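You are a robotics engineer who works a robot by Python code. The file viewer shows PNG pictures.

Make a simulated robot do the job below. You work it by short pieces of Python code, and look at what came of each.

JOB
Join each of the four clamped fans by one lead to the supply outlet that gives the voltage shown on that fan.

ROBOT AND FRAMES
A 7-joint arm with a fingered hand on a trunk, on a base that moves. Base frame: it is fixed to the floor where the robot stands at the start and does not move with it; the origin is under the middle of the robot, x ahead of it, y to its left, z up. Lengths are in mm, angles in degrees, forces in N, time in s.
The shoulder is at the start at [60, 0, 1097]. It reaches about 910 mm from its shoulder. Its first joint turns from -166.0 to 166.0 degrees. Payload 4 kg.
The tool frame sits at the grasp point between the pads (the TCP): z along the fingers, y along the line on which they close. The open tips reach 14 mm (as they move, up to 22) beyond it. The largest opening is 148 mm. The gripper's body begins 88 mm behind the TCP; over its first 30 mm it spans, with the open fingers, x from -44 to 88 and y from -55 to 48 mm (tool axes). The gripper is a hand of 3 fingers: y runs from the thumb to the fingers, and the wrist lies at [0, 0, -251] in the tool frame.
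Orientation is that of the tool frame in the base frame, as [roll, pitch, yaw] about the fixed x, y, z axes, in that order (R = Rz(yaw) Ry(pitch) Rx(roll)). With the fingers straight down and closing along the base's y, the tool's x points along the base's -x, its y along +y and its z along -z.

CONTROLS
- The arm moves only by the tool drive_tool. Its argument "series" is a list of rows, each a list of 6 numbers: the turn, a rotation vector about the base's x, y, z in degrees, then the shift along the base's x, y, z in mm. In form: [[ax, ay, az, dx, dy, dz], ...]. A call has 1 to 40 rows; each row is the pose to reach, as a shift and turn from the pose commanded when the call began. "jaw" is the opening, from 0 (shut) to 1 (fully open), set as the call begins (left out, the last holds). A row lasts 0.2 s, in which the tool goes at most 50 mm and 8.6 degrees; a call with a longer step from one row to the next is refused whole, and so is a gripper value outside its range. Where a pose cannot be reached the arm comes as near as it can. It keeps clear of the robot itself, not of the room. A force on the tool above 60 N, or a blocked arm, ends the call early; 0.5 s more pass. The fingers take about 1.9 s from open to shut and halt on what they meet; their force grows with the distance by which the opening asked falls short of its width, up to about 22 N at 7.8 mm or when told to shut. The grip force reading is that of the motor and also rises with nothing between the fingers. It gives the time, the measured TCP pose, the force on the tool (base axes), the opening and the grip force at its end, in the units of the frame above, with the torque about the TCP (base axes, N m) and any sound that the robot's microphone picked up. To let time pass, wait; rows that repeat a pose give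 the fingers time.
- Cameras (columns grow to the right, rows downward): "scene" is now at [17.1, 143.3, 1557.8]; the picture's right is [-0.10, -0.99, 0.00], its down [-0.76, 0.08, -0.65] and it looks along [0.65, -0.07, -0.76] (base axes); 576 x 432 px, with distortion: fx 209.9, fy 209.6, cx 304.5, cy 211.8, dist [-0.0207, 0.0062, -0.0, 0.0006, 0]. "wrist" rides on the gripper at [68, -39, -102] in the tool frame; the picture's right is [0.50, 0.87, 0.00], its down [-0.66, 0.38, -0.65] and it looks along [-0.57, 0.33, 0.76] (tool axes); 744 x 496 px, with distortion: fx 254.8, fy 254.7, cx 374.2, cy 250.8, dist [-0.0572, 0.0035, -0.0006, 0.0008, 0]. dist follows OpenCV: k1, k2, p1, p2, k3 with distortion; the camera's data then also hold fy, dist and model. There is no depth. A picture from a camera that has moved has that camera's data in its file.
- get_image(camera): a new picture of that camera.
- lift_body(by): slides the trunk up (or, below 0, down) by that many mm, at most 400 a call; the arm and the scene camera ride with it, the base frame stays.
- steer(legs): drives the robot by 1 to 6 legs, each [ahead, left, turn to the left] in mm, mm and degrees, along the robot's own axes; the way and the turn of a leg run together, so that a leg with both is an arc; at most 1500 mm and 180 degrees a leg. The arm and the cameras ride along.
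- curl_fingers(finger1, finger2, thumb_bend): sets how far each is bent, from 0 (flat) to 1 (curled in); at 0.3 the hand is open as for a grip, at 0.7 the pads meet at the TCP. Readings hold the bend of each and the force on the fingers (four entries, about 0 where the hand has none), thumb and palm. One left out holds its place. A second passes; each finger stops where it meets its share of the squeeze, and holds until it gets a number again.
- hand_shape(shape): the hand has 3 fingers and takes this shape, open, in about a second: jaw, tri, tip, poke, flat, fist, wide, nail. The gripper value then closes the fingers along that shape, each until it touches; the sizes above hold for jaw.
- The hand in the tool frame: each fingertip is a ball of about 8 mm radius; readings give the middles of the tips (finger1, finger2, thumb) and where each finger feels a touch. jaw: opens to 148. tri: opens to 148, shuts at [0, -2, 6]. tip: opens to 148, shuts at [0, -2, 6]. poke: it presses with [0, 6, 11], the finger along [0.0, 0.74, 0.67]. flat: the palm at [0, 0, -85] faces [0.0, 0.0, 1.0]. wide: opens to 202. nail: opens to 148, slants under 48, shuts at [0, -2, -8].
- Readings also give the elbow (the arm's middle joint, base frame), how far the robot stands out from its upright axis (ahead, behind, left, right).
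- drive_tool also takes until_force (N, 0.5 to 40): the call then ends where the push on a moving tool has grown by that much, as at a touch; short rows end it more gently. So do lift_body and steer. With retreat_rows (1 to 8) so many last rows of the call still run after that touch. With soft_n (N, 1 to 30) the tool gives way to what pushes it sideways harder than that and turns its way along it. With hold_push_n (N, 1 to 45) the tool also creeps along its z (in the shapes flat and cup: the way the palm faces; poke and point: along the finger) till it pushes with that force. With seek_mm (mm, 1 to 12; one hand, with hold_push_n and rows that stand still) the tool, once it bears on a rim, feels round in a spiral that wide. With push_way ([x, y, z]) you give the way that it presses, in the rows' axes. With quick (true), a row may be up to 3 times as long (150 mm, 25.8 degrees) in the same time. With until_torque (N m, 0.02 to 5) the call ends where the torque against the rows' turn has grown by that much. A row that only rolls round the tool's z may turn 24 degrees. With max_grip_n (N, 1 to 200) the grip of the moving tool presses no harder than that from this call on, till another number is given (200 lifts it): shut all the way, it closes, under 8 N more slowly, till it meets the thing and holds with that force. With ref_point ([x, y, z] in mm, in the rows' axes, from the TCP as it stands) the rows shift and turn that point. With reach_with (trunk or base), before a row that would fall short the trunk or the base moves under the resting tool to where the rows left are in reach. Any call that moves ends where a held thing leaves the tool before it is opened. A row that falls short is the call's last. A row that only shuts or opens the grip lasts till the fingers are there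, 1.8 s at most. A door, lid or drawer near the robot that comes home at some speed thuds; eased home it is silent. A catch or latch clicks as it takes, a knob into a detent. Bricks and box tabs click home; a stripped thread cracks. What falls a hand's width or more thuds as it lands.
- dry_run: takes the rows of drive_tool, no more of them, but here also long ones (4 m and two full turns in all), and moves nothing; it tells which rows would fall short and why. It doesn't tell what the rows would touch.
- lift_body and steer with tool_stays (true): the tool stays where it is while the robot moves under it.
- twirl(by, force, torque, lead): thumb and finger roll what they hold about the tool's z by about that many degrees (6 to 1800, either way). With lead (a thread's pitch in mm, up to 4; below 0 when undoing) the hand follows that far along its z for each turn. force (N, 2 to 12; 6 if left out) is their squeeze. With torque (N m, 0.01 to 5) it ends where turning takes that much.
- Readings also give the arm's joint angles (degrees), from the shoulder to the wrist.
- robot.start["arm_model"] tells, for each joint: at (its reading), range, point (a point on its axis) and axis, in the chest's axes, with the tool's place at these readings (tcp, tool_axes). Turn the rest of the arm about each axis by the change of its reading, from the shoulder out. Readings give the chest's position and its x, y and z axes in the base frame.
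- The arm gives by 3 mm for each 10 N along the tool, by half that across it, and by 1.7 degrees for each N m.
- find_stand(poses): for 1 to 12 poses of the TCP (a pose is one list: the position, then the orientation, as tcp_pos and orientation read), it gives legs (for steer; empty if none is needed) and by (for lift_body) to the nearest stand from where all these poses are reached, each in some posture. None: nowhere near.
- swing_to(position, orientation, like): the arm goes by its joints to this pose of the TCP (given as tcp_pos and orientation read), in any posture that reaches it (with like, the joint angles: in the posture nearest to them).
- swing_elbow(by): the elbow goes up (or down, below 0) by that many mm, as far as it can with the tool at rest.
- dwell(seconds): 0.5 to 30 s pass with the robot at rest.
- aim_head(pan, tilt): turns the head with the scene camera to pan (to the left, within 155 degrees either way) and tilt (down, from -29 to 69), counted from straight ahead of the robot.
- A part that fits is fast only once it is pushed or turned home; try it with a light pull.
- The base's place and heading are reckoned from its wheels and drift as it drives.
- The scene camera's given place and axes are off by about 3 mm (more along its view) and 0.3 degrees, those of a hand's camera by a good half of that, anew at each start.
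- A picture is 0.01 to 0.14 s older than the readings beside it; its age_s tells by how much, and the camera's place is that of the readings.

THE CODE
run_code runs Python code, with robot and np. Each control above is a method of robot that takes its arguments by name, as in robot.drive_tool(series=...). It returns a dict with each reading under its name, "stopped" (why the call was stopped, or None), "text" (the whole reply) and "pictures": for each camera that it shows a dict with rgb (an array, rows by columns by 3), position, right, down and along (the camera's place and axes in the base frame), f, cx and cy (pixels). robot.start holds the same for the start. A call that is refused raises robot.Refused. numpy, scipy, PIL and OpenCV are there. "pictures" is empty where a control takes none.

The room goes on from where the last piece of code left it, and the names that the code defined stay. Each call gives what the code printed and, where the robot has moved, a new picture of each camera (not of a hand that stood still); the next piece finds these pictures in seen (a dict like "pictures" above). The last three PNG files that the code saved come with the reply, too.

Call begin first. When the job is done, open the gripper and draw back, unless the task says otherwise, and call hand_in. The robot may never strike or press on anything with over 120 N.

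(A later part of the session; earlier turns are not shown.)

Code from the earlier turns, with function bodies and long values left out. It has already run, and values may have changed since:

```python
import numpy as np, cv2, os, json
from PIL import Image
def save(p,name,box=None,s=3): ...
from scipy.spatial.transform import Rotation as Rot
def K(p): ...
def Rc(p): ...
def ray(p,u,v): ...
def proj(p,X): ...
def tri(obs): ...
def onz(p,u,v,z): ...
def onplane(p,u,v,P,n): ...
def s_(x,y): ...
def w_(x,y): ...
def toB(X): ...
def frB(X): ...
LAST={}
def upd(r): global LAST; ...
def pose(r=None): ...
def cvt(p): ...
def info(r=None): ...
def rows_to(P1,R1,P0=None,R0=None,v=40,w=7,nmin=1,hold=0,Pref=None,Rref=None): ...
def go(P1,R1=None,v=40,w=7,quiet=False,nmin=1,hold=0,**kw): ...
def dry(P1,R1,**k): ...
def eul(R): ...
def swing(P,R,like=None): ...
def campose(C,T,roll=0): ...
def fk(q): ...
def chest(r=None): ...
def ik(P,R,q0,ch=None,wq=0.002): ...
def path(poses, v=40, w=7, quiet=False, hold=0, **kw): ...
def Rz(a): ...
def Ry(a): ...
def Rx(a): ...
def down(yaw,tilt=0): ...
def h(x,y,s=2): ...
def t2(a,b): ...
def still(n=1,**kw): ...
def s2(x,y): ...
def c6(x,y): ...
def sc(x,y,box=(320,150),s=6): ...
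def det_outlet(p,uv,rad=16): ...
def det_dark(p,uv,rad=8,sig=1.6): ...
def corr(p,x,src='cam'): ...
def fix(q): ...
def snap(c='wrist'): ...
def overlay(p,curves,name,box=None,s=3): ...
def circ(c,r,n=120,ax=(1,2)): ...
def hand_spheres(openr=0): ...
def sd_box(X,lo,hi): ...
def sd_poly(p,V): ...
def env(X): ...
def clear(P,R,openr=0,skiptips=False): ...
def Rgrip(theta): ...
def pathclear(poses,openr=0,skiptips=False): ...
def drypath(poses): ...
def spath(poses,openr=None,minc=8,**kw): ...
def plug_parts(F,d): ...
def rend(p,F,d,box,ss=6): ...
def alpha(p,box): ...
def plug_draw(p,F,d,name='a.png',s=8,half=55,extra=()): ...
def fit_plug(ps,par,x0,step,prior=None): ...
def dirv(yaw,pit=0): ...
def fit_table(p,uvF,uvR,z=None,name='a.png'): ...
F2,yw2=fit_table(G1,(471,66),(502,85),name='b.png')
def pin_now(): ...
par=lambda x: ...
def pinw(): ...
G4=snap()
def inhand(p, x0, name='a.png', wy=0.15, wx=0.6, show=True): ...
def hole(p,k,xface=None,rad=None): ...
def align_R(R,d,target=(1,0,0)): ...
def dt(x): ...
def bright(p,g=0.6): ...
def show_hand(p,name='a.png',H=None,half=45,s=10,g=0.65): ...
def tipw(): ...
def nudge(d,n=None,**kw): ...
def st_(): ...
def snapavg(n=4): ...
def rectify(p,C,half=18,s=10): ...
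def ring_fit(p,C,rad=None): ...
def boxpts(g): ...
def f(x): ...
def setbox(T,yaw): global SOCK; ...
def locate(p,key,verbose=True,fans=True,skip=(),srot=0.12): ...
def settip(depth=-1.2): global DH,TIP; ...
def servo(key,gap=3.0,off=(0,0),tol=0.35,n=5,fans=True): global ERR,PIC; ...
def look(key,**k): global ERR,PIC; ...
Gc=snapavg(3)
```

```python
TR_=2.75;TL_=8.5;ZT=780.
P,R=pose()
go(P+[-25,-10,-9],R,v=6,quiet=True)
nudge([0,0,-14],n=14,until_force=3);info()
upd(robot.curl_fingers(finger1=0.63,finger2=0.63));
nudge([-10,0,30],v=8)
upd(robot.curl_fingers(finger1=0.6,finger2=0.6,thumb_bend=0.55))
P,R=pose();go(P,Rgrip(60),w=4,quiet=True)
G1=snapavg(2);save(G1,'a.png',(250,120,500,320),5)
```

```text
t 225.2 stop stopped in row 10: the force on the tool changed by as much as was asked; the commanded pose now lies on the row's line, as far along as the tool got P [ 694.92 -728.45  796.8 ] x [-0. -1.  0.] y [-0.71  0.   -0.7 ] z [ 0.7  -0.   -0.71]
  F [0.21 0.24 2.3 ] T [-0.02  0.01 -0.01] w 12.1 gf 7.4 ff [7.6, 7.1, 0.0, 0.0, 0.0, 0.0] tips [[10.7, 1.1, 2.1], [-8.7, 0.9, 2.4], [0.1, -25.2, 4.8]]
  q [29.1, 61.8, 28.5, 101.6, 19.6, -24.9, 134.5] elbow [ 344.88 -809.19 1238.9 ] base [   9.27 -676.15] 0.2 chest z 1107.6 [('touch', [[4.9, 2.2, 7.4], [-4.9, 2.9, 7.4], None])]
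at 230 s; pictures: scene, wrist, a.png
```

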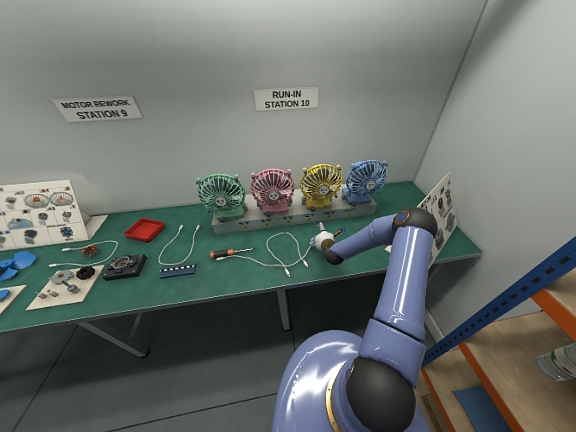

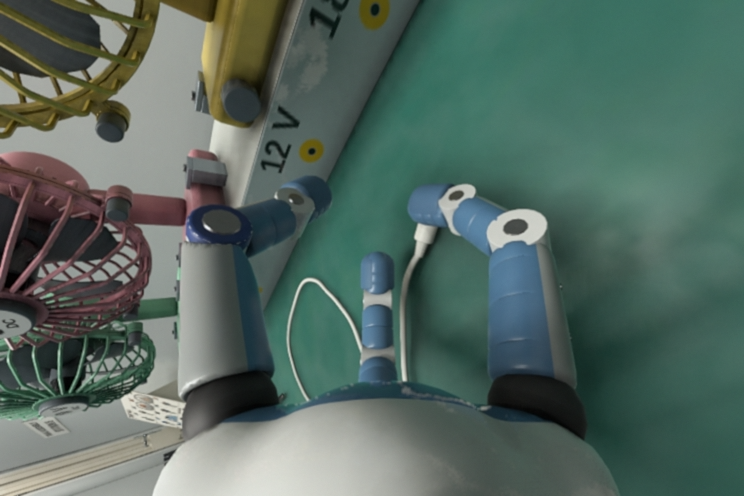

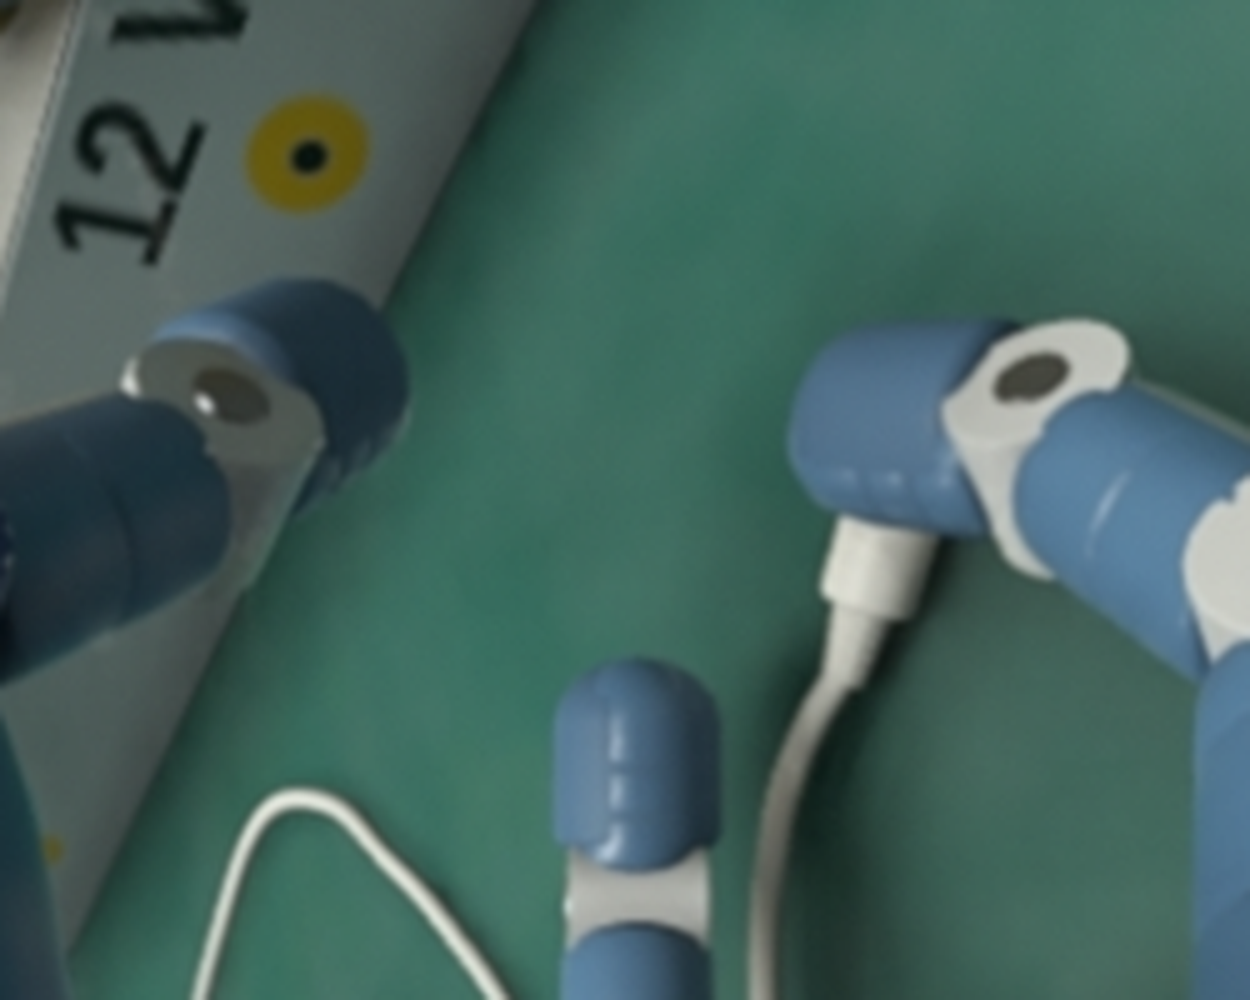

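```python
upd(robot.hand_shape(shape='tip'))
P,R=campose([580,-600,1090],[640,-600,780])
spath([(pose()[0]+[-40,0,70],pose()[1]),(P,R)],jaw=1.0,openr=66,minc=0)
T1=snapavg(2)
def topview(p,name='a.png',X=(380,860),Y=(-1100,-150),s=1.5,z=None):
    xs=X[1]-np.arange(int((X[1]-X[0])*s))/s;ys=Y[1]-np.arange(int((Y[1]-Y[0])*s))/s
    YY,XX=np.meshgrid(ys,xs);Pn=np.c_[XX.ravel(),YY.ravel(),np.full(XX.size,z or ZT+3)]
    c=(Pn-p['position'])@Rc(p);x=c[:,0]/c[:,2];y=c[:,1]/c[:,2];r2=x*x+y*y;k=p['dist'];f=1+k[0]*r2+k[1]*r2*r2
    u=p['f']*(x*f+2*k[2]*x*y+k[3]*(r2+2*x*x))+p['cx'];v=p['fy']*(y*f+k[2]*(r2+2*y*y)+2*k[3]*x*y)+p['cy'];u[(c[:,2]<10)|(r2>6)]=-10
    im=cv2.remap(p['rgb'],u.reshape(XX.shape).astype(np.float32),v.reshape(XX.shape).astype(np.float32),cv2.INTER_CUBIC)
    for gx in range(int(np.ceil(X[0]/100))*100,X[1],100):
        r=int((X[1]-gx)*s);cv2.putText(im,str(gx),(2,r),0,.5,(255,255,0))
        for gy in range(int(np.ceil(Y[0]/100))*100,Y[1],100): cv2.drawMarker(im,(int((Y[1]-gy)*s),r),(255,255,0),0,7)
    for gy in range(int(np.ceil(Y[0]/100))*100,Y[1],100): cv2.putText(im,str(gy),(int((Y[1]-gy)*s)-20,14),0,.5,(255,255,0))
    if name: Image.fromarray(im).save(name)
    return im
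topview(T1);
```

```text
clear {'bench': 13.5}
t 234.3 stop None P [ 614.23 -604.12  961.3 ] x [ 0.54 -0.5   0.68] y [-0.31 -0.87 -0.4 ] z [ 0.78  0.01 -0.62]
  F [-0.3  -0.96  0.3 ] T [-0.01  0.01 -0.02] w 147.7 gf 0.0 ff [0.1, 0.1, 0.1, 0.1, 0.0, 0.1] tips [[69.9, 40.7, 5.9], [-70.8, 40.7, 6.2], [0.0, -83.0, 6.7]]
  q [8.3, 28.5, 22.3, 127.5, 30.6, -30.7, 92.0] elbow [ 258.24 -687.33 1391.6 ] base [   9.27 -676.15] 0.2 chest z 1108.7 []
at 234 s; pictures: scene, wrist, a.png
```

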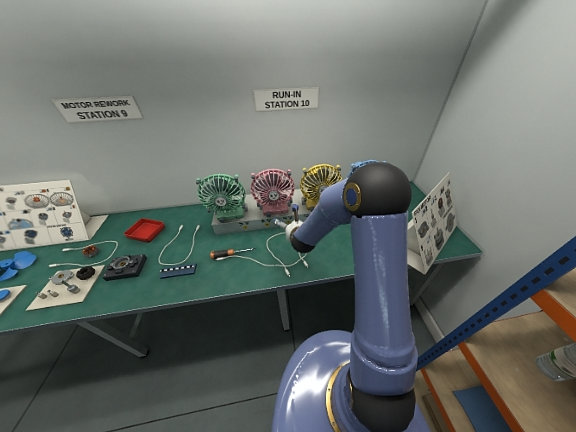

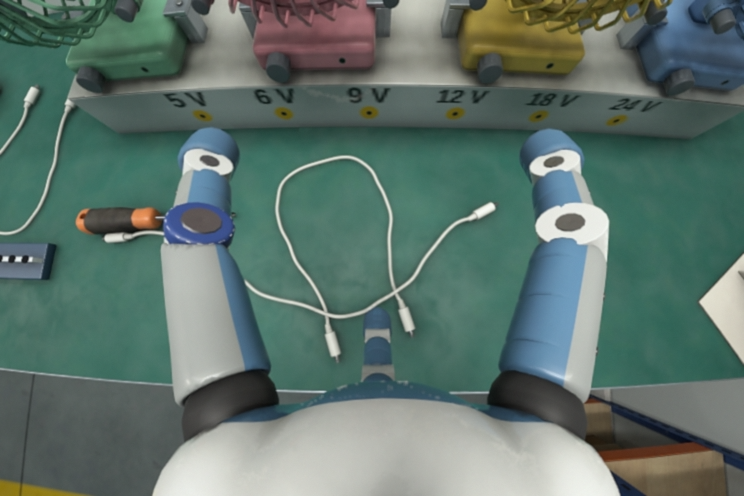

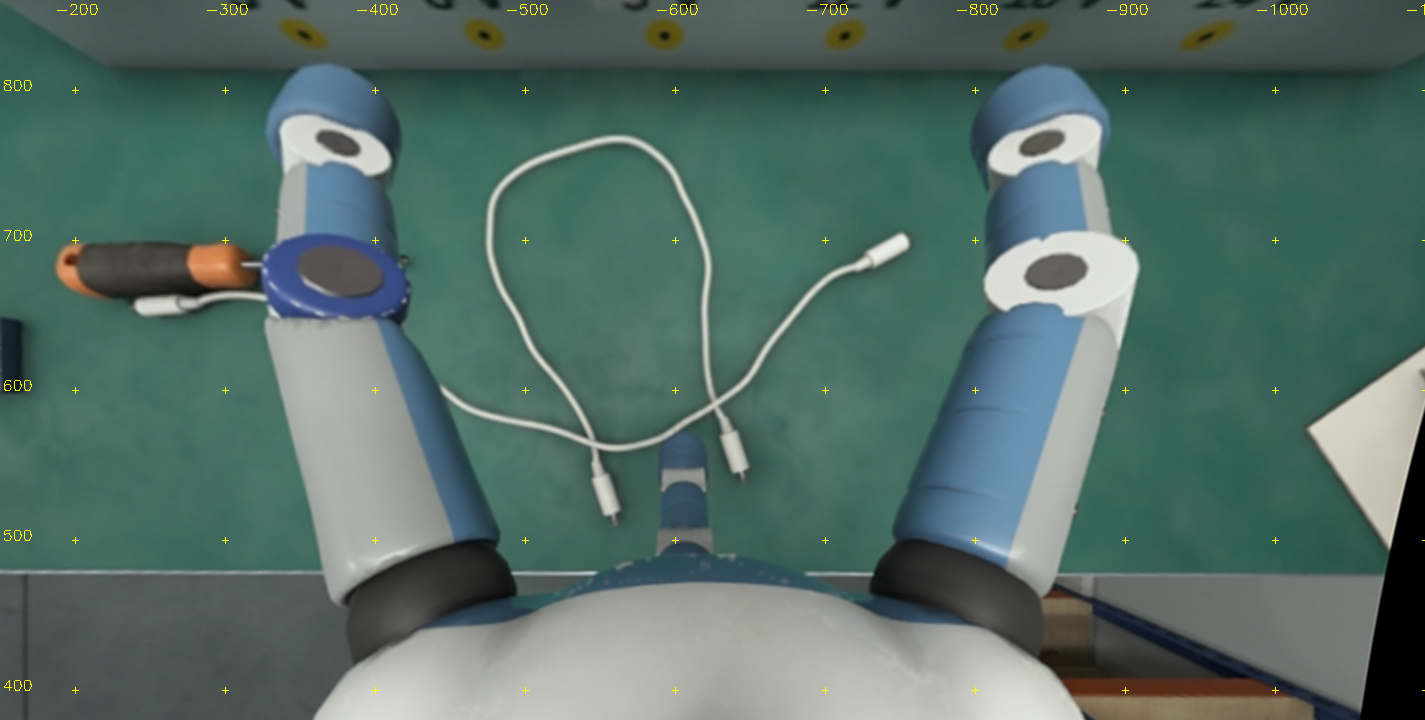

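```python
F1,yw1=fit_table(T1,(493,207),(475,215),name=None)
def hoverpose(F,yaw,th,back=16,hgt=35):
    R=Rz(yaw)@Rgrip(th);Q=F-back*dirv(yaw);return Q+[0,0,hgt]-R@[0,8,5.5],R
upd(robot.curl_fingers(finger1=0.6,finger2=0.6,thumb_bend=0.55))
P,R=hoverpose(F1,yw1,25,hgt=45)
spath([([600,-640,980],down(20,25)),([600,-680,960],down(100,0)),([640,-720,920],down(170,0)),(P,R)])
G1=snapavg(2);plug_draw(G1,F1,dirv(yw1));
```

```text
plug [ 697.97 -750.35  -61.62] rms 0.156
clear {'bench': 34.8}
t 244.0 stop None P [ 692.7  -740.55  839.5 ] x [-0.88 -0.47  0.01] y [-0.43  0.8  -0.43] z [ 0.2  -0.38 -0.9 ]
  F [-0.43 -0.25  0.1 ] T [ 0.02 -0.01  0.04] w 39.6 gf 0.2 ff [0.0, 0.0, 0.0, 0.0, 0.1, 0.0] tips [[22.5, 14.0, 5.7], [-22.8, 13.9, 5.9], [-0.1, -35.3, 5.9]]
  q [11.7, 62.2, 25.8, 71.5, -60.7, 53.4, -79.4] elbow [ 376.64 -716.63 1232.  ] base [   9.27 -676.15] 0.2 chest z 1108.9 []
at 244 s; pictures: scene, wrist, a.png
```

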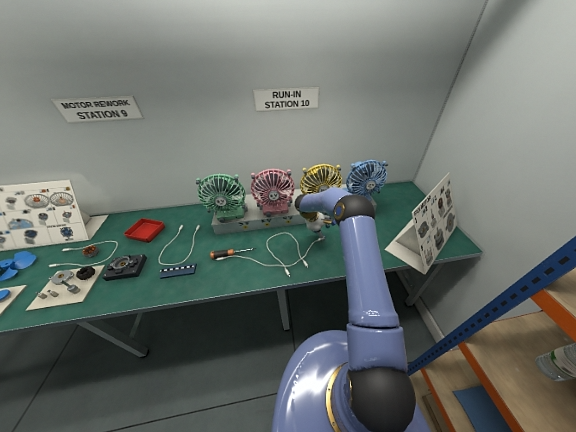

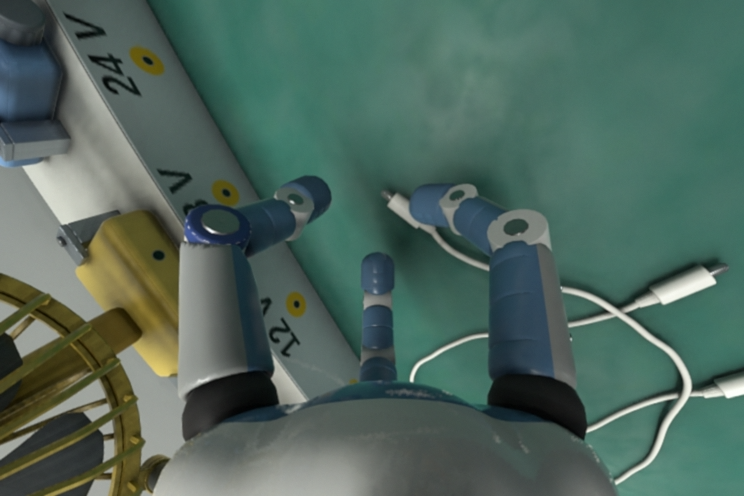

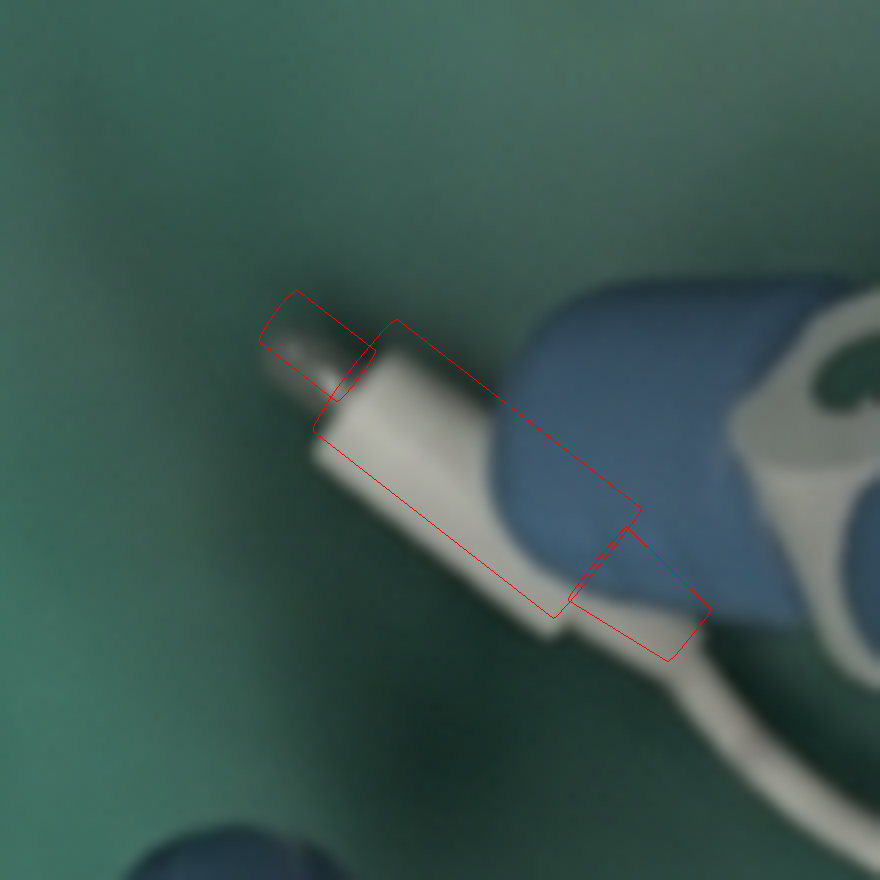

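```python
def refit(p,F,yaw,name='a.png'):
    z=ZT+6;par=lambda x:(np.array([x[0],x[1],z]),dirv(x[2]))
    x,e=fit_plug([p],par,[F[0],F[1],yaw],[.3,.3,1]);print('plug',x,round(e,3));plug_draw(p,*par(x),name);return par(x)[0],x[2]
def pick(F,yaw,th,back=16,sq=0.9):
    R=Rz(yaw)@Rgrip(th);Q=F-back*dirv(yaw);Pg=Q-R@[0,7,5]
    upd(robot.curl_fingers(finger1=0.63,finger2=0.63))
    go(np.r_[Pg[:2],ZT+9+9-(R@[0,10.5,6])[2]],R,v=8,quiet=True)
    P,_=pose();go(np.r_[Pg[:2],P[2]-14],R,v=1,until_force=2.0,quiet=True);print('touch',pinw())
    upd(robot.curl_fingers(finger1=0.662,finger2=0.662))
    nudge([0,0,-5],n=7,until_force=2.5);print('touch',pinw(),toB(LAST['wrist_force']))
    upd(robot.curl_fingers(finger1=sq,finger2=sq));upd(robot.dwell(seconds=.5));info()
    nudge([0,0,25],v=5);info()
F1,yw1=refit(G1,F1,yw1,None)
pick(F1,yw1,25)
G2=snapavg(2);d0=dt([0,0,0,65,0]);XH,DH=inhand(G2,[*(np.array([0,6,5])+d0*16),65,0])
```

```text
plug [ 699.31 -748.36  -61.1 ] 0.16
t 248.8 stop stopped in row 10: the force on the tool changed by as much as was asked; the commanded pose now lies on the row's line, as far along as the tool got P [ 693.83 -737.88  799.7 ] x [-0.88 -0.48 -0.  ] y [-0.44  0.79 -0.42] z [ 0.2  -0.37 -0.91]
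  F [ 0.33 -0.25  2.8 ] T [-0.01  0.02  0.01] w 34.5 gf 1.5 ff [1.2, 1.2, 0.0, 0.0, 0.0, 0.1] tips [[17.6, 10.1, 5.7], [-17.5, 10.4, 6.4], [-0.1, -35.3, 5.9]]
  q [10.6, 66.3, 24.1, 70.2, -62.1, 50.1, -77.5] elbow [ 384.36 -718.4  1214.3 ] base [   9.27 -676.15] 0.2 chest z 1108.9 [('touch', [[14.6, 14.7, 15.0], [-14.2, 13.7, 16.4], None])]
touch [ 690.54 -731.99  789.9 ]
touch [ 690.91 -733.1   789.86] [0.35 0.07 3.  ]
t 253.4 stop None P [ 695.01 -737.4   797.3 ] x [-0.88 -0.48 -0.  ] y [-0.44  0.79 -0.42] z [ 0.2  -0.37 -0.91]
  F [-0.17 -0.14 -0.5 ] T [-0.01  0.    0.01] w 25.5 gf 5.1 ff [5.5, 5.3, 0.0, 0.0, 0.0, 0.1] tips [[11.3, 3.4, 5.8], [-10.8, 4.4, 5.3], [-0.1, -35.3, 5.9]]
  q [10.6, 66.6, 24.0, 69.8, -62.2, 50.0, -77.6] elbow [ 387.15 -718.5  1215.2 ] base [   9.27 -676.15] 0.2 chest z 1108.9 [('touch', [[5.2, 4.1, 6.0], [-6.2, 5.0, 5.9], None])]
t 254.8 stop None P [ 695.73 -738.79  823.3 ] x [-0.88 -0.48 -0.  ] y [-0.44  0.79 -0.42] z [ 0.2  -0.37 -0.91]
  F [-0.58 -0.08 -0.5 ] T [-0.   -0.01 -0.02] w 25.5 gf 5.4 ff [5.3, 5.4, 0.0, 0.1, 0.0, 0.0] tips [[11.3, 3.4, 5.8], [-10.8, 4.4, 5.3], [-0.1, -35.3, 5.9]]
  q [11.2, 63.6, 24.8, 71.2, -60.8, 51.5, -78.9] elbow [ 382.32 -720.9  1229.3 ] base [   9.27 -676.15] 0.2 chest z 1108.9 [('touch', [[5.9, 4.5, 6.0], [-5.5, 4.9, 6.2], None])]
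inhand [-0.71 -9.94 14.97 64.72 -1.38] rms 0.171 front ahead of pinch 16.6 axis-pinch [-0.56  1.13  2.35] world d [ 0.5  -0.86 -0.01]
at 255 s; pictures: scene, wrist, a.png
```

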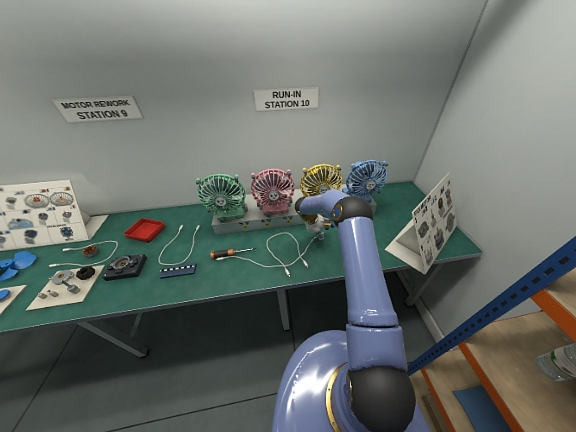

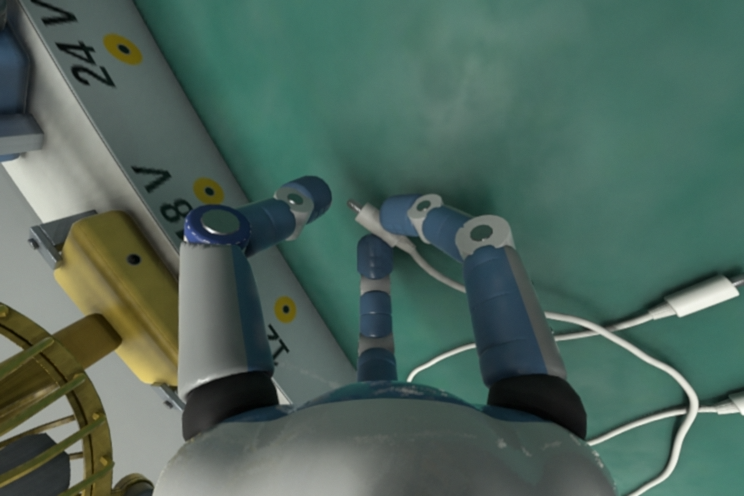

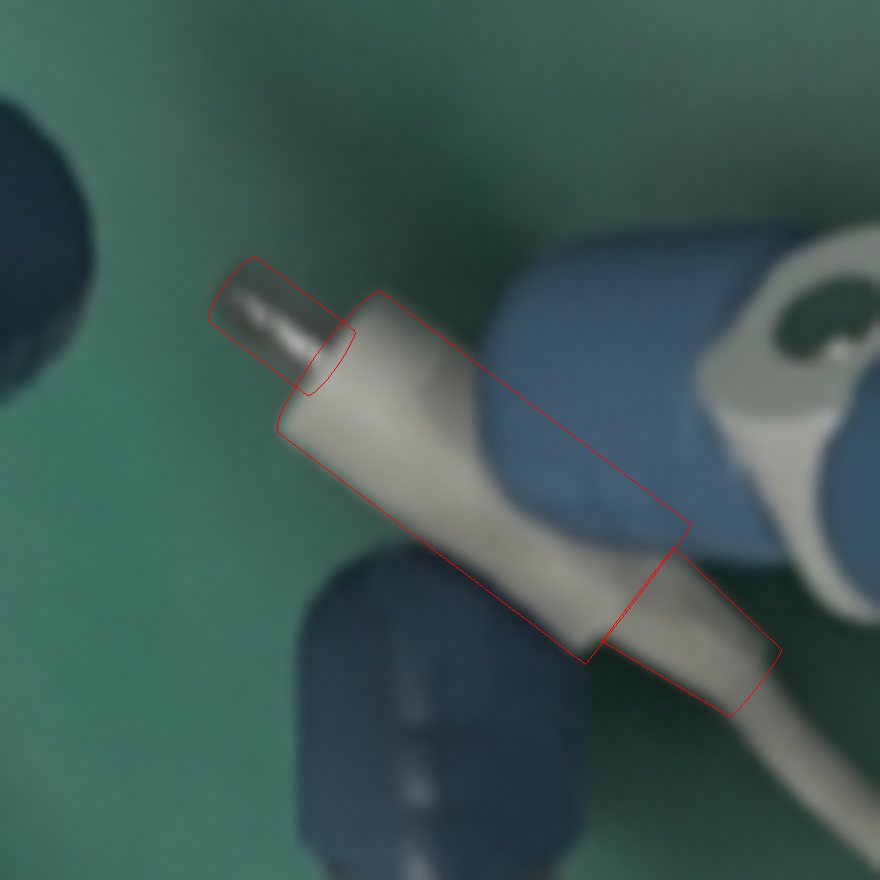

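```python
spath([([690,-800,900],Rz(-70)@Rgrip(15)),([620,-870,900],Rz(-110)@Rgrip(10)),([500,-870,860],Rz(-160)@Rgrip(5)),([410,-850,810],Rz(-175)@Rgrip(0))],v=20,w=5)
S=snap('scene');save(S,'a.png',(190,190,430,320),6)
```

```text
clear {'bench': 33.5, 'guard': 49.7}
t 261.5 stop None P [ 406.62 -850.75  809.9 ] x [-0.09  1.    0.  ] y [1.   0.09 0.  ] z [ 0.  0. -1.]
  F [ 0.83  0.41 -0.3 ] T [-0.   -0.01  0.02] w 25.4 gf 4.3 ff [4.5, 5.0, 0.0, 0.0, 0.1, 0.0] tips [[11.3, 3.4, 5.8], [-10.6, 5.5, 5.1], [-0.1, -35.3, 5.9]]
  q [38.9, 39.0, 13.2, 121.6, -22.2, 21.7, -12.8] elbow [ 259.86 -818.37 1346.7 ] base [   9.27 -676.15] 0.2 chest z 1108.9 [('touch', [[4.3, 3.5, 6.6], [-4.7, 4.4, 6.3], None])]
at 262 s; pictures: scene, wrist, a.png
```

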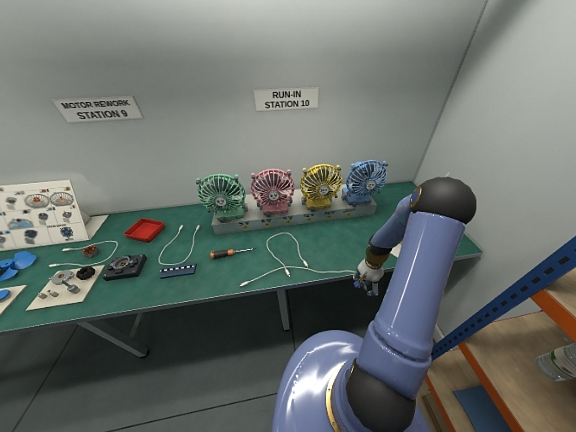

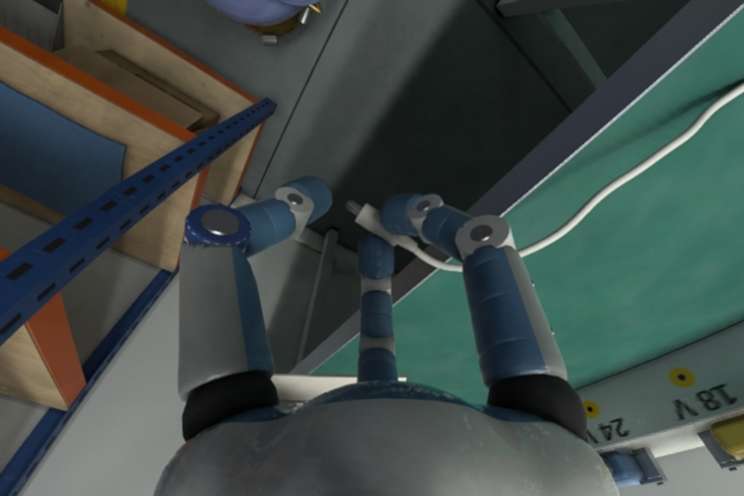

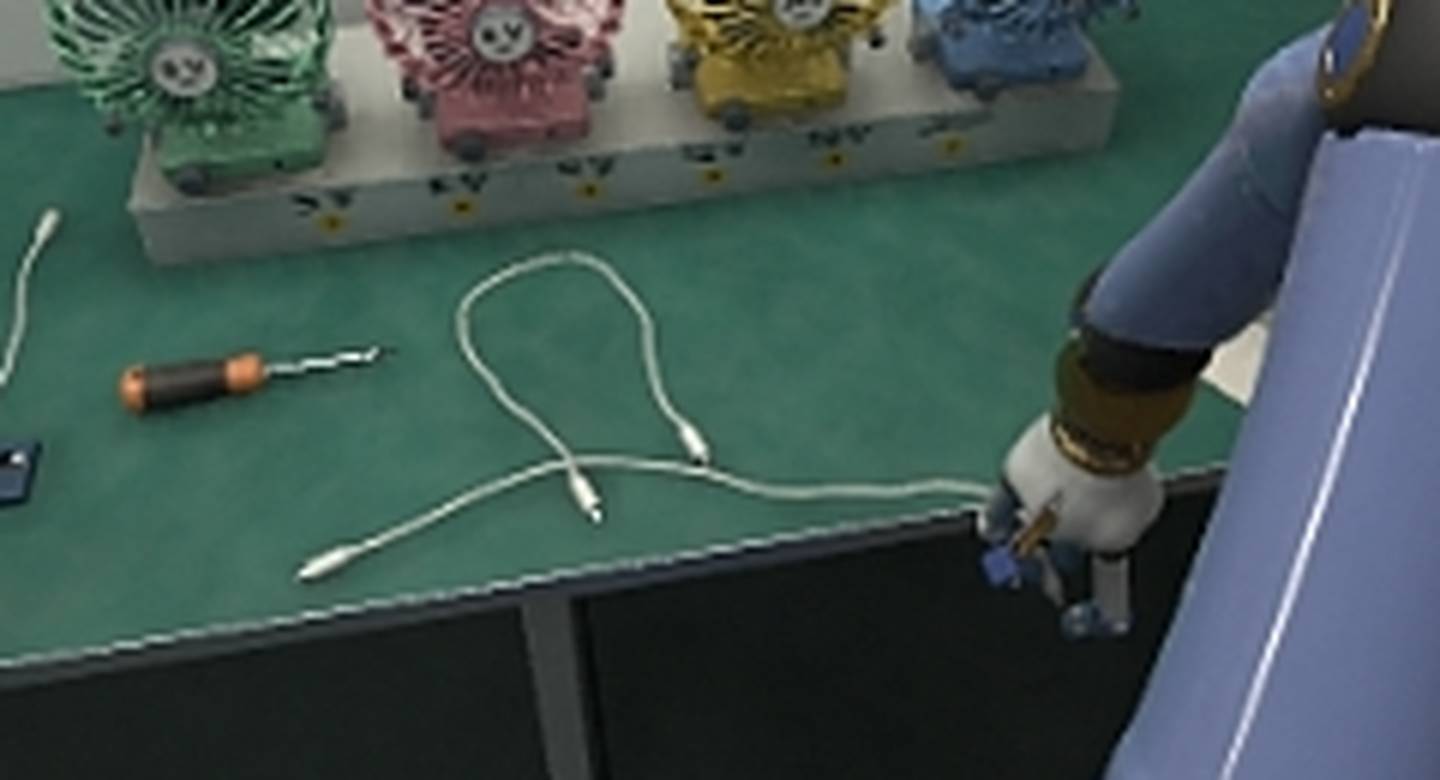

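```python
def ikpath(poses,q=None,start=None):
    q=np.array(q if q is not None else LAST['joint angles'],float);Pa,Ra=start or pose()
    for Pb,Rb in poses:
        Pb=np.array(Pb,float);rv=Rot.from_matrix(Rb@Ra.T).as_rotvec();n=int(max(1,np.linalg.norm(Pb-Pa)/60,np.degrees(np.linalg.norm(rv))/12));me=0
        for t in np.linspace(0,1,n+1)[1:]:
            q,e,pp=ik(Pa+(Pb-Pa)*t,Rot.from_rotvec(rv*t).as_matrix()@Ra,q);me=max(me,e)
        print(Pb,q.round(0),round(me,1),'elbow',pp[3].round(0));Pa,Ra=Pb,Rb
    return q
pl=[([520,-870,880],Rz(-150)@Rgrip(5)),([640,-860,880],Rz(-90)@Rgrip(20)),([700,-780,850],Rz(-40)@Rgrip(25)),([700,-740,830],Rz(0)@Rgrip(25)),([700,-740,810],Rz(0)@Rgrip(60)),([790,-702,815],Rz(0)@Rgrip(65))]
ikpath(pl);print(drypath(pl))
```

```text
[ 520. -870.  880.] [ 36.  44.  21.  93. -24.  51. -34.] 0.0 elbow [ 284. -818. 1327.]
[ 640. -860.  880.] [ 23.  57.  24.  71. -47.  60. -74.] 0.0 elbow [ 350. -779. 1264.]
[ 700. -780.  850.] [  21.   58.   28.   80.  -64.   40. -100.] 0.0 elbow [ 356. -768. 1261.]
[ 700. -740.  830.] [  33.   62.   40.   86.  -68.   29. -140.] 0.0 elbow [ 341. -823. 1244.]
[ 700. -740.  810.] [  66.  118.   84.  106. -164.   50. -123.] 5.2 elbow [ 220. -931.  947.]
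[ 790. -702.  815.] [  49.  118.   92.   86. -164.   43. -124.] 13.6 elbow [ 290. -877.  952.]
every row is in reach
at 262 s; pictures: scene, wrist
```

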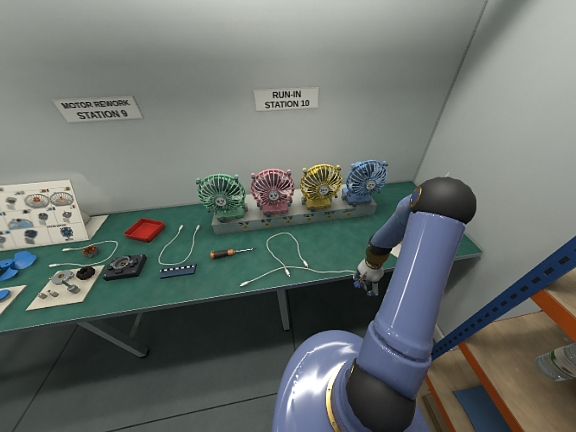

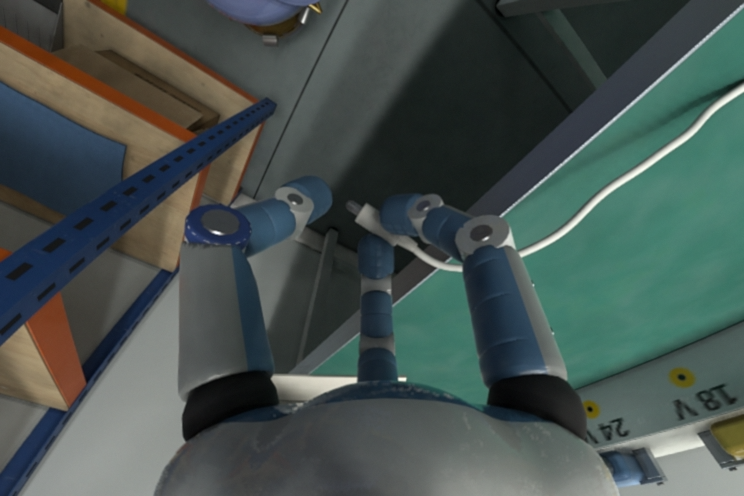

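```python
spath([([520,-870,880],Rz(-150)@Rgrip(5)),([660,-880,880],Rz(-80)@Rgrip(20)),([700,-830,840],Rz(-55)@Rgrip(25)),([700,-810,808],Rz(-55)@Rgrip(25))],v=20,w=5)
nudge([0,0,-14],n=14,until_force=2.5);print(pinw())
upd(robot.curl_fingers(finger1=0.66,finger2=0.66));upd(robot.curl_fingers(finger1=0.62,finger2=0.62))
nudge([0,0,40],v=10)
def Rg1(th): return Rgrip(th)@Rz(-120)
P,R=pose()
pl=[([640,-760,920],Rz(-70)@Rgrip(10)),([620,-760,930],Rz(-55)@Rg1(10)),([640,-760,860],Rz(-55)@Rg1(55))]
ikpath(pl)
G1=snap()
```

```text
NOT MOVED {'bench': 7.6} every row is in reach
Traceback (most recent call last):
  File "code68", line 2, in <module>
    spath([([520,-870,880],Rz(-150)@Rgrip(5)),([660,-880,880],Rz(-80)@Rgrip(20)),([700,-830,840],Rz(-55)@Rgrip(25)),([700,-810,808],Rz(-55)@Rgrip(25))],v=20,w=5)
    ~~~~~^^^^^^^^^^^^^^^^^^^^^^^^^^^^^^^^^^^^^^^^^^^^^^^^^^^^^^^^^^^^^^^^^^^^^^^^^^^^^^^^^^^^^^^^^^^^^^^^^^^^^^^^^^^^^^^^^^^^^^^^^^^^^^^^^^^^^^^^^^^^^^^^^^^^^^^^
  File "code40", line 19, in spath
    print('NOT MOVED',m,d);raise RuntimeError('path')
                           ^^^^^^^^^^^^^^^^^^^^^^^^^^
RuntimeError: path
at 262 s; pictures: scene, wrist
```

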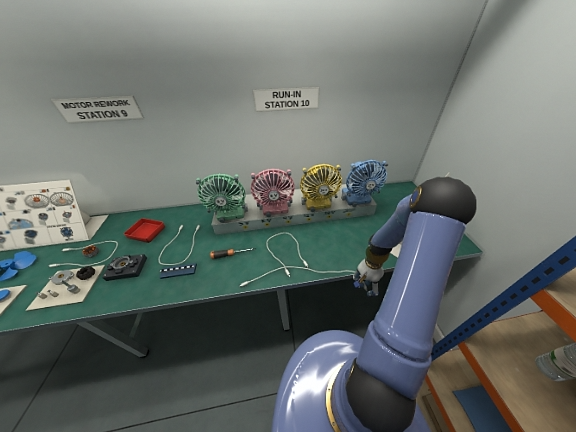

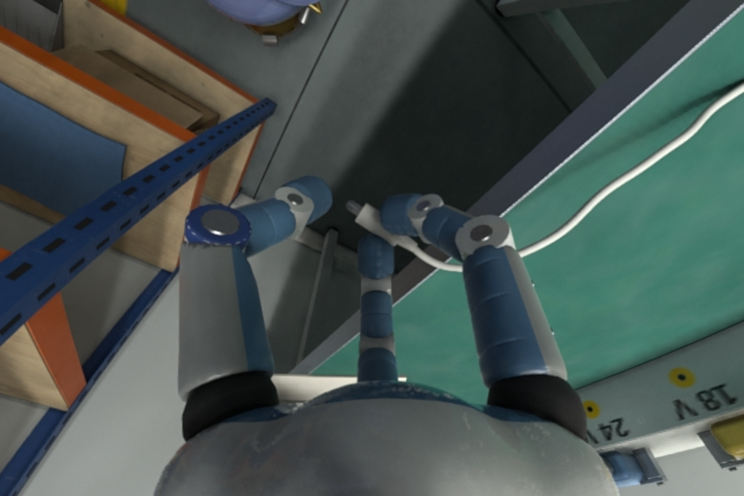

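```python
spath([([520,-870,880],Rz(-150)@Rgrip(5)),([660,-880,880],Rz(-80)@Rgrip(20)),([700,-830,840],Rz(-55)@Rgrip(25)),([700,-810,812],Rz(-55)@Rgrip(25))],v=20,w=5)
nudge([0,0,-19],n=19,until_force=2.5);print(pinw())
upd(robot.curl_fingers(finger1=0.66,finger2=0.66));upd(robot.curl_fingers(finger1=0.62,finger2=0.62))
nudge([0,0,40],v=10)
def Rg1(th): return Rgrip(th)@Rz(-120)
pl=[([640,-760,920],Rz(-70)@Rgrip(10)),([620,-760,930],Rz(-55)@Rg1(10)),([640,-760,860],Rz(-55)@Rg1(55))]
ikpath(pl)
G1=snap()
```

```text
clear {'bench': 11.6}
t 268.3 stop None P [ 701.95 -809.07  811.1 ] x [-0.82 -0.57 -0.  ] y [-0.52  0.74 -0.43] z [ 0.25 -0.35 -0.9 ]
  F [1.17 0.7  0.  ] T [ 0.01 -0.03  0.01] w 25.2 gf 4.8 ff [5.0, 4.8, 0.0, 0.0, 0.0, 0.1] tips [[10.2, 3.7, 4.1], [-9.7, 4.5, 3.8], [-0.1, -35.3, 5.9]]
  q [18.8, 64.9, 24.9, 71.3, -63.8, 45.1, -88.9] elbow [ 372.12 -761.88 1222.2 ] base [   9.27 -676.15] 0.2 chest z 1109.4 [('touch', [[4.0, 6.2, 12.5], [-5.2, 7.1, 9.9], None])]
[ 702.1  -807.02  792.72]
[ 640. -760.  920.] [ 26.  52.  36.  77. -43.  61. -89.] 0.0 elbow [ 332. -779. 1294.]
[ 620. -760.  930.] [  45.   54.   63.  109.  -90.   58. -172.] 79.0 elbow [ 289. -852. 1296.]
[ 640. -760.  860.] [   7.   56.   23.  102. -105.   63. -154.] 40.2 elbow [ 366. -699. 1268.]
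at 275 s; pictures: scene, wrist
```

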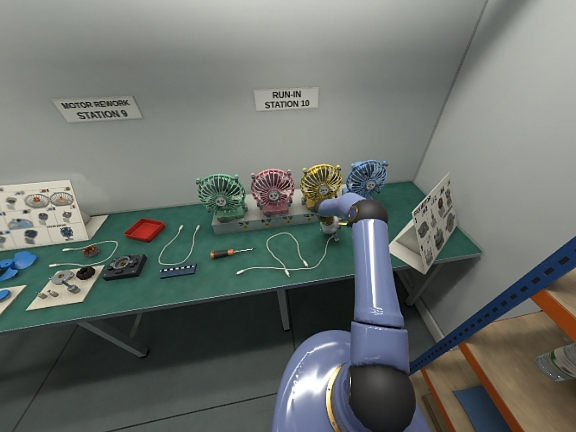

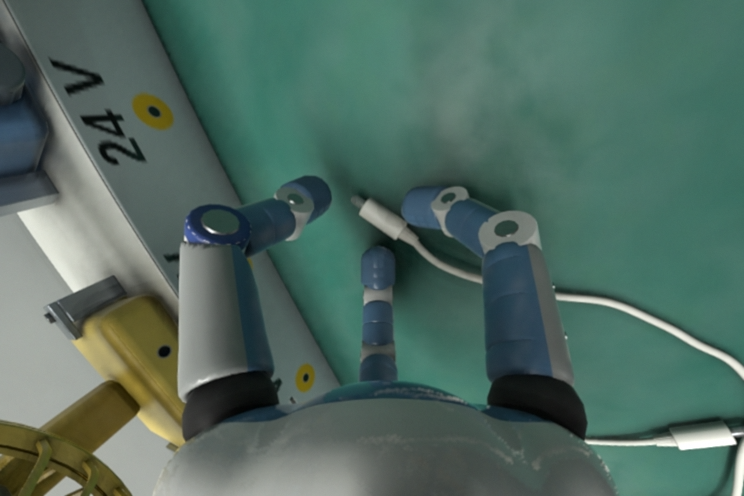

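```python
info();print(LAST['text']);save(G1,'a.png',(250,120,500,320),5)
```

```text
t 275.1 stop stopped in row 2: the held thing left the tool; the commanded pose is now the measured one P [ 702.91 -807.85  804.4 ] x [-0.82 -0.57 -0.  ] y [-0.52  0.74 -0.43] z [ 0.25 -0.35 -0.9 ]
  F [ 0.25 -0.43  0.  ] T [-0.    0.02  0.  ] w 36.2 gf 0.0 ff [0.0, 0.0, 0.0, 0.1, 0.0, 0.1] tips [[19.5, 10.8, 5.1], [-19.9, 12.7, 6.0], [-0.1, -35.3, 5.9]]
  q [18.3, 65.7, 24.2, 71.0, -63.9, 44.4, -88.5] elbow [ 377.15 -761.31 1218.  ] base [   9.36 -676.19] 0.2 chest z 1109.2 []
time_s: 275.1
tcp_pos: [963.5, -467.3, 804.4]
orientation: [-154.7, 0.2, -121.9]
wrist_force: [0.4, -0.3, 0.0]
wrist_torque: [-0.01, 0.02, 0.0]
grip_width: 36.2
grip_force: 0.0
shape: fingers
bend: [0.62, 0.62, 0.55]
finger forces: [0.0, 0.0, 0.0, 0.1, 0.0, 0.1]
fingertips: [[19.5, 10.8, 5.1], [-19.9, 12.7, 6.0], [-0.1, -35.3, 5.9]]
joint angles: [18.3, 65.7, 24.2, 71.0, -63.9, 44.4, -88.5]
elbow: [645.6, -552.3, 1218.0]
joints allow a turn about the tool's z of: [330.0, -80.0]
trunk travel left (down, up): [-544.0, 46.0]
robot x, y, heading: [273.9, -618.3, 23.3]
stands out: [731.0, 310.0, 324.0, 291.0]
chest position: [272.3, -618.3, 1109.2]
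chest axes: [[0.9192, 0.3938, -0.0001], [-0.3938, 0.9192, 0.0], [0.0, 0.0, 1.0]]
head pan, tilt: [-10.0, 41.9]
stopped in row 2: the held thing left the tool; the commanded pose is now the measured one
at 275 s; pictures: a.png
```

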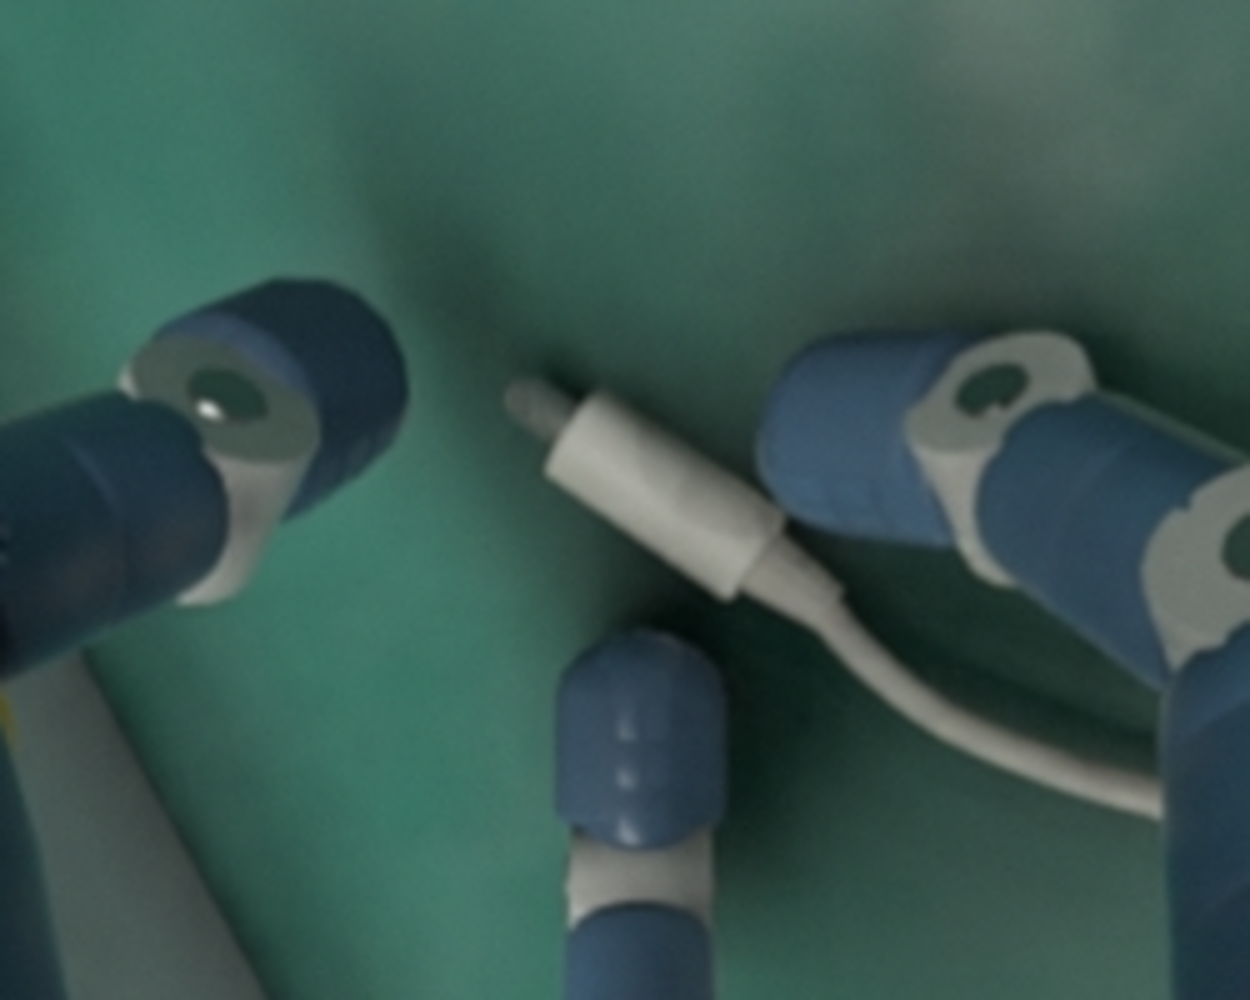

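```python
nudge([0,0,40],v=10)
G1=snapavg(2);F1,yw1=refit(G1,np.array([713,-820,786.]),-57,'b.png')
def Rgc(th,c): return Rgrip(th)@Rz({'T':0,'1':-120}[c])
def pinT(c,r=14,z=5.5): return Rz({'T':0,'1':120}[c])@np.array([0,r/2,z])
def curl(c,ab=None,top=None):
    kw={}
    if ab is not None: kw.update({'finger1':ab,'finger2':ab} if c=='T' else {'thumb_bend':ab,'finger2':ab})
    if top is not None: kw.update({'thumb_bend':top} if c=='T' else {'finger1':top})
    return upd(robot.curl_fingers(**kw))
CC='1'
def pin_now():
    t=np.array(LAST['fingertips']);return (t[0]+t[1])/2 if CC=='T' else (t[1]+t[2])/2
def hoverpose(F,yaw,th,back=16,hgt=35):
    R=Rz(yaw)@Rgc(th,CC);Q=F-back*dirv(yaw);return Q+[0,0,hgt]-R@pinT(CC),R
upd(robot.hand_shape(shape='tip'));still(2,jaw=0.3);curl(CC,0.6,0.55)
P,R=hoverpose(F1,yw1,58,hgt=40)
pl=[([640,-760,920],down(180,0)),([620,-760,930],down(90,0)),([620,-760,930],down(10,10)),([650,-770,880],Rz(yw1)@Rgc(40,CC)),(P-15*dirv(yw1),R)]
ikpath(pl);spath(pl)
G1=snapavg(2);F1,yw1=refit(G1,F1,yw1)
```

```text
plug [ 713.52 -822.2   -49.91] 0.156
[ 640. -760.  920.] [ 29.  55.  37.  70. -33.  65. -79.] 0.0 elbow [ 335. -796. 1279.]
[ 620. -760.  930.] [ 20.  47.  19.  77. -16.  59.   1.] 0.0 elbow [ 324. -757. 1316.]
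[ 620. -760.  930.] [12. 39.  2. 89.  3. 43. 68.] 0.0 elbow [ 304. -724. 1348.]
[ 650. -770.  880.] [-36.  57. -45. 100.   6.  13. 118.] 0.0 elbow [ 322. -523. 1273.]
[ 692.94 -797.75  834.85] [-44.  84. -60.  92.  16.   5. 131.] 0.0 elbow [ 331. -463. 1128.]
NOT MOVED {'bench': 28.6} would fall short: row 12, 13, 14, 15, 16 (row 12: joint 7 at its end (1 is at the shoulder); short by 1.0 mm and 77.0 degrees; another posture of the arm reaches the last pose; with reach_with the robot looks for a place from which the rows are in reach)
Traceback (most recent call last):
  File "code71", line 19, in <module>
    ikpath(pl);spath(pl)
               ~~~~~^^^^
  File "code40", line 19, in spath
    print('NOT MOVED',m,d);raise RuntimeError('path')
                           ^^^^^^^^^^^^^^^^^^^^^^^^^^
RuntimeError: path
at 281 s; pictures: scene, wrist, b.png
```

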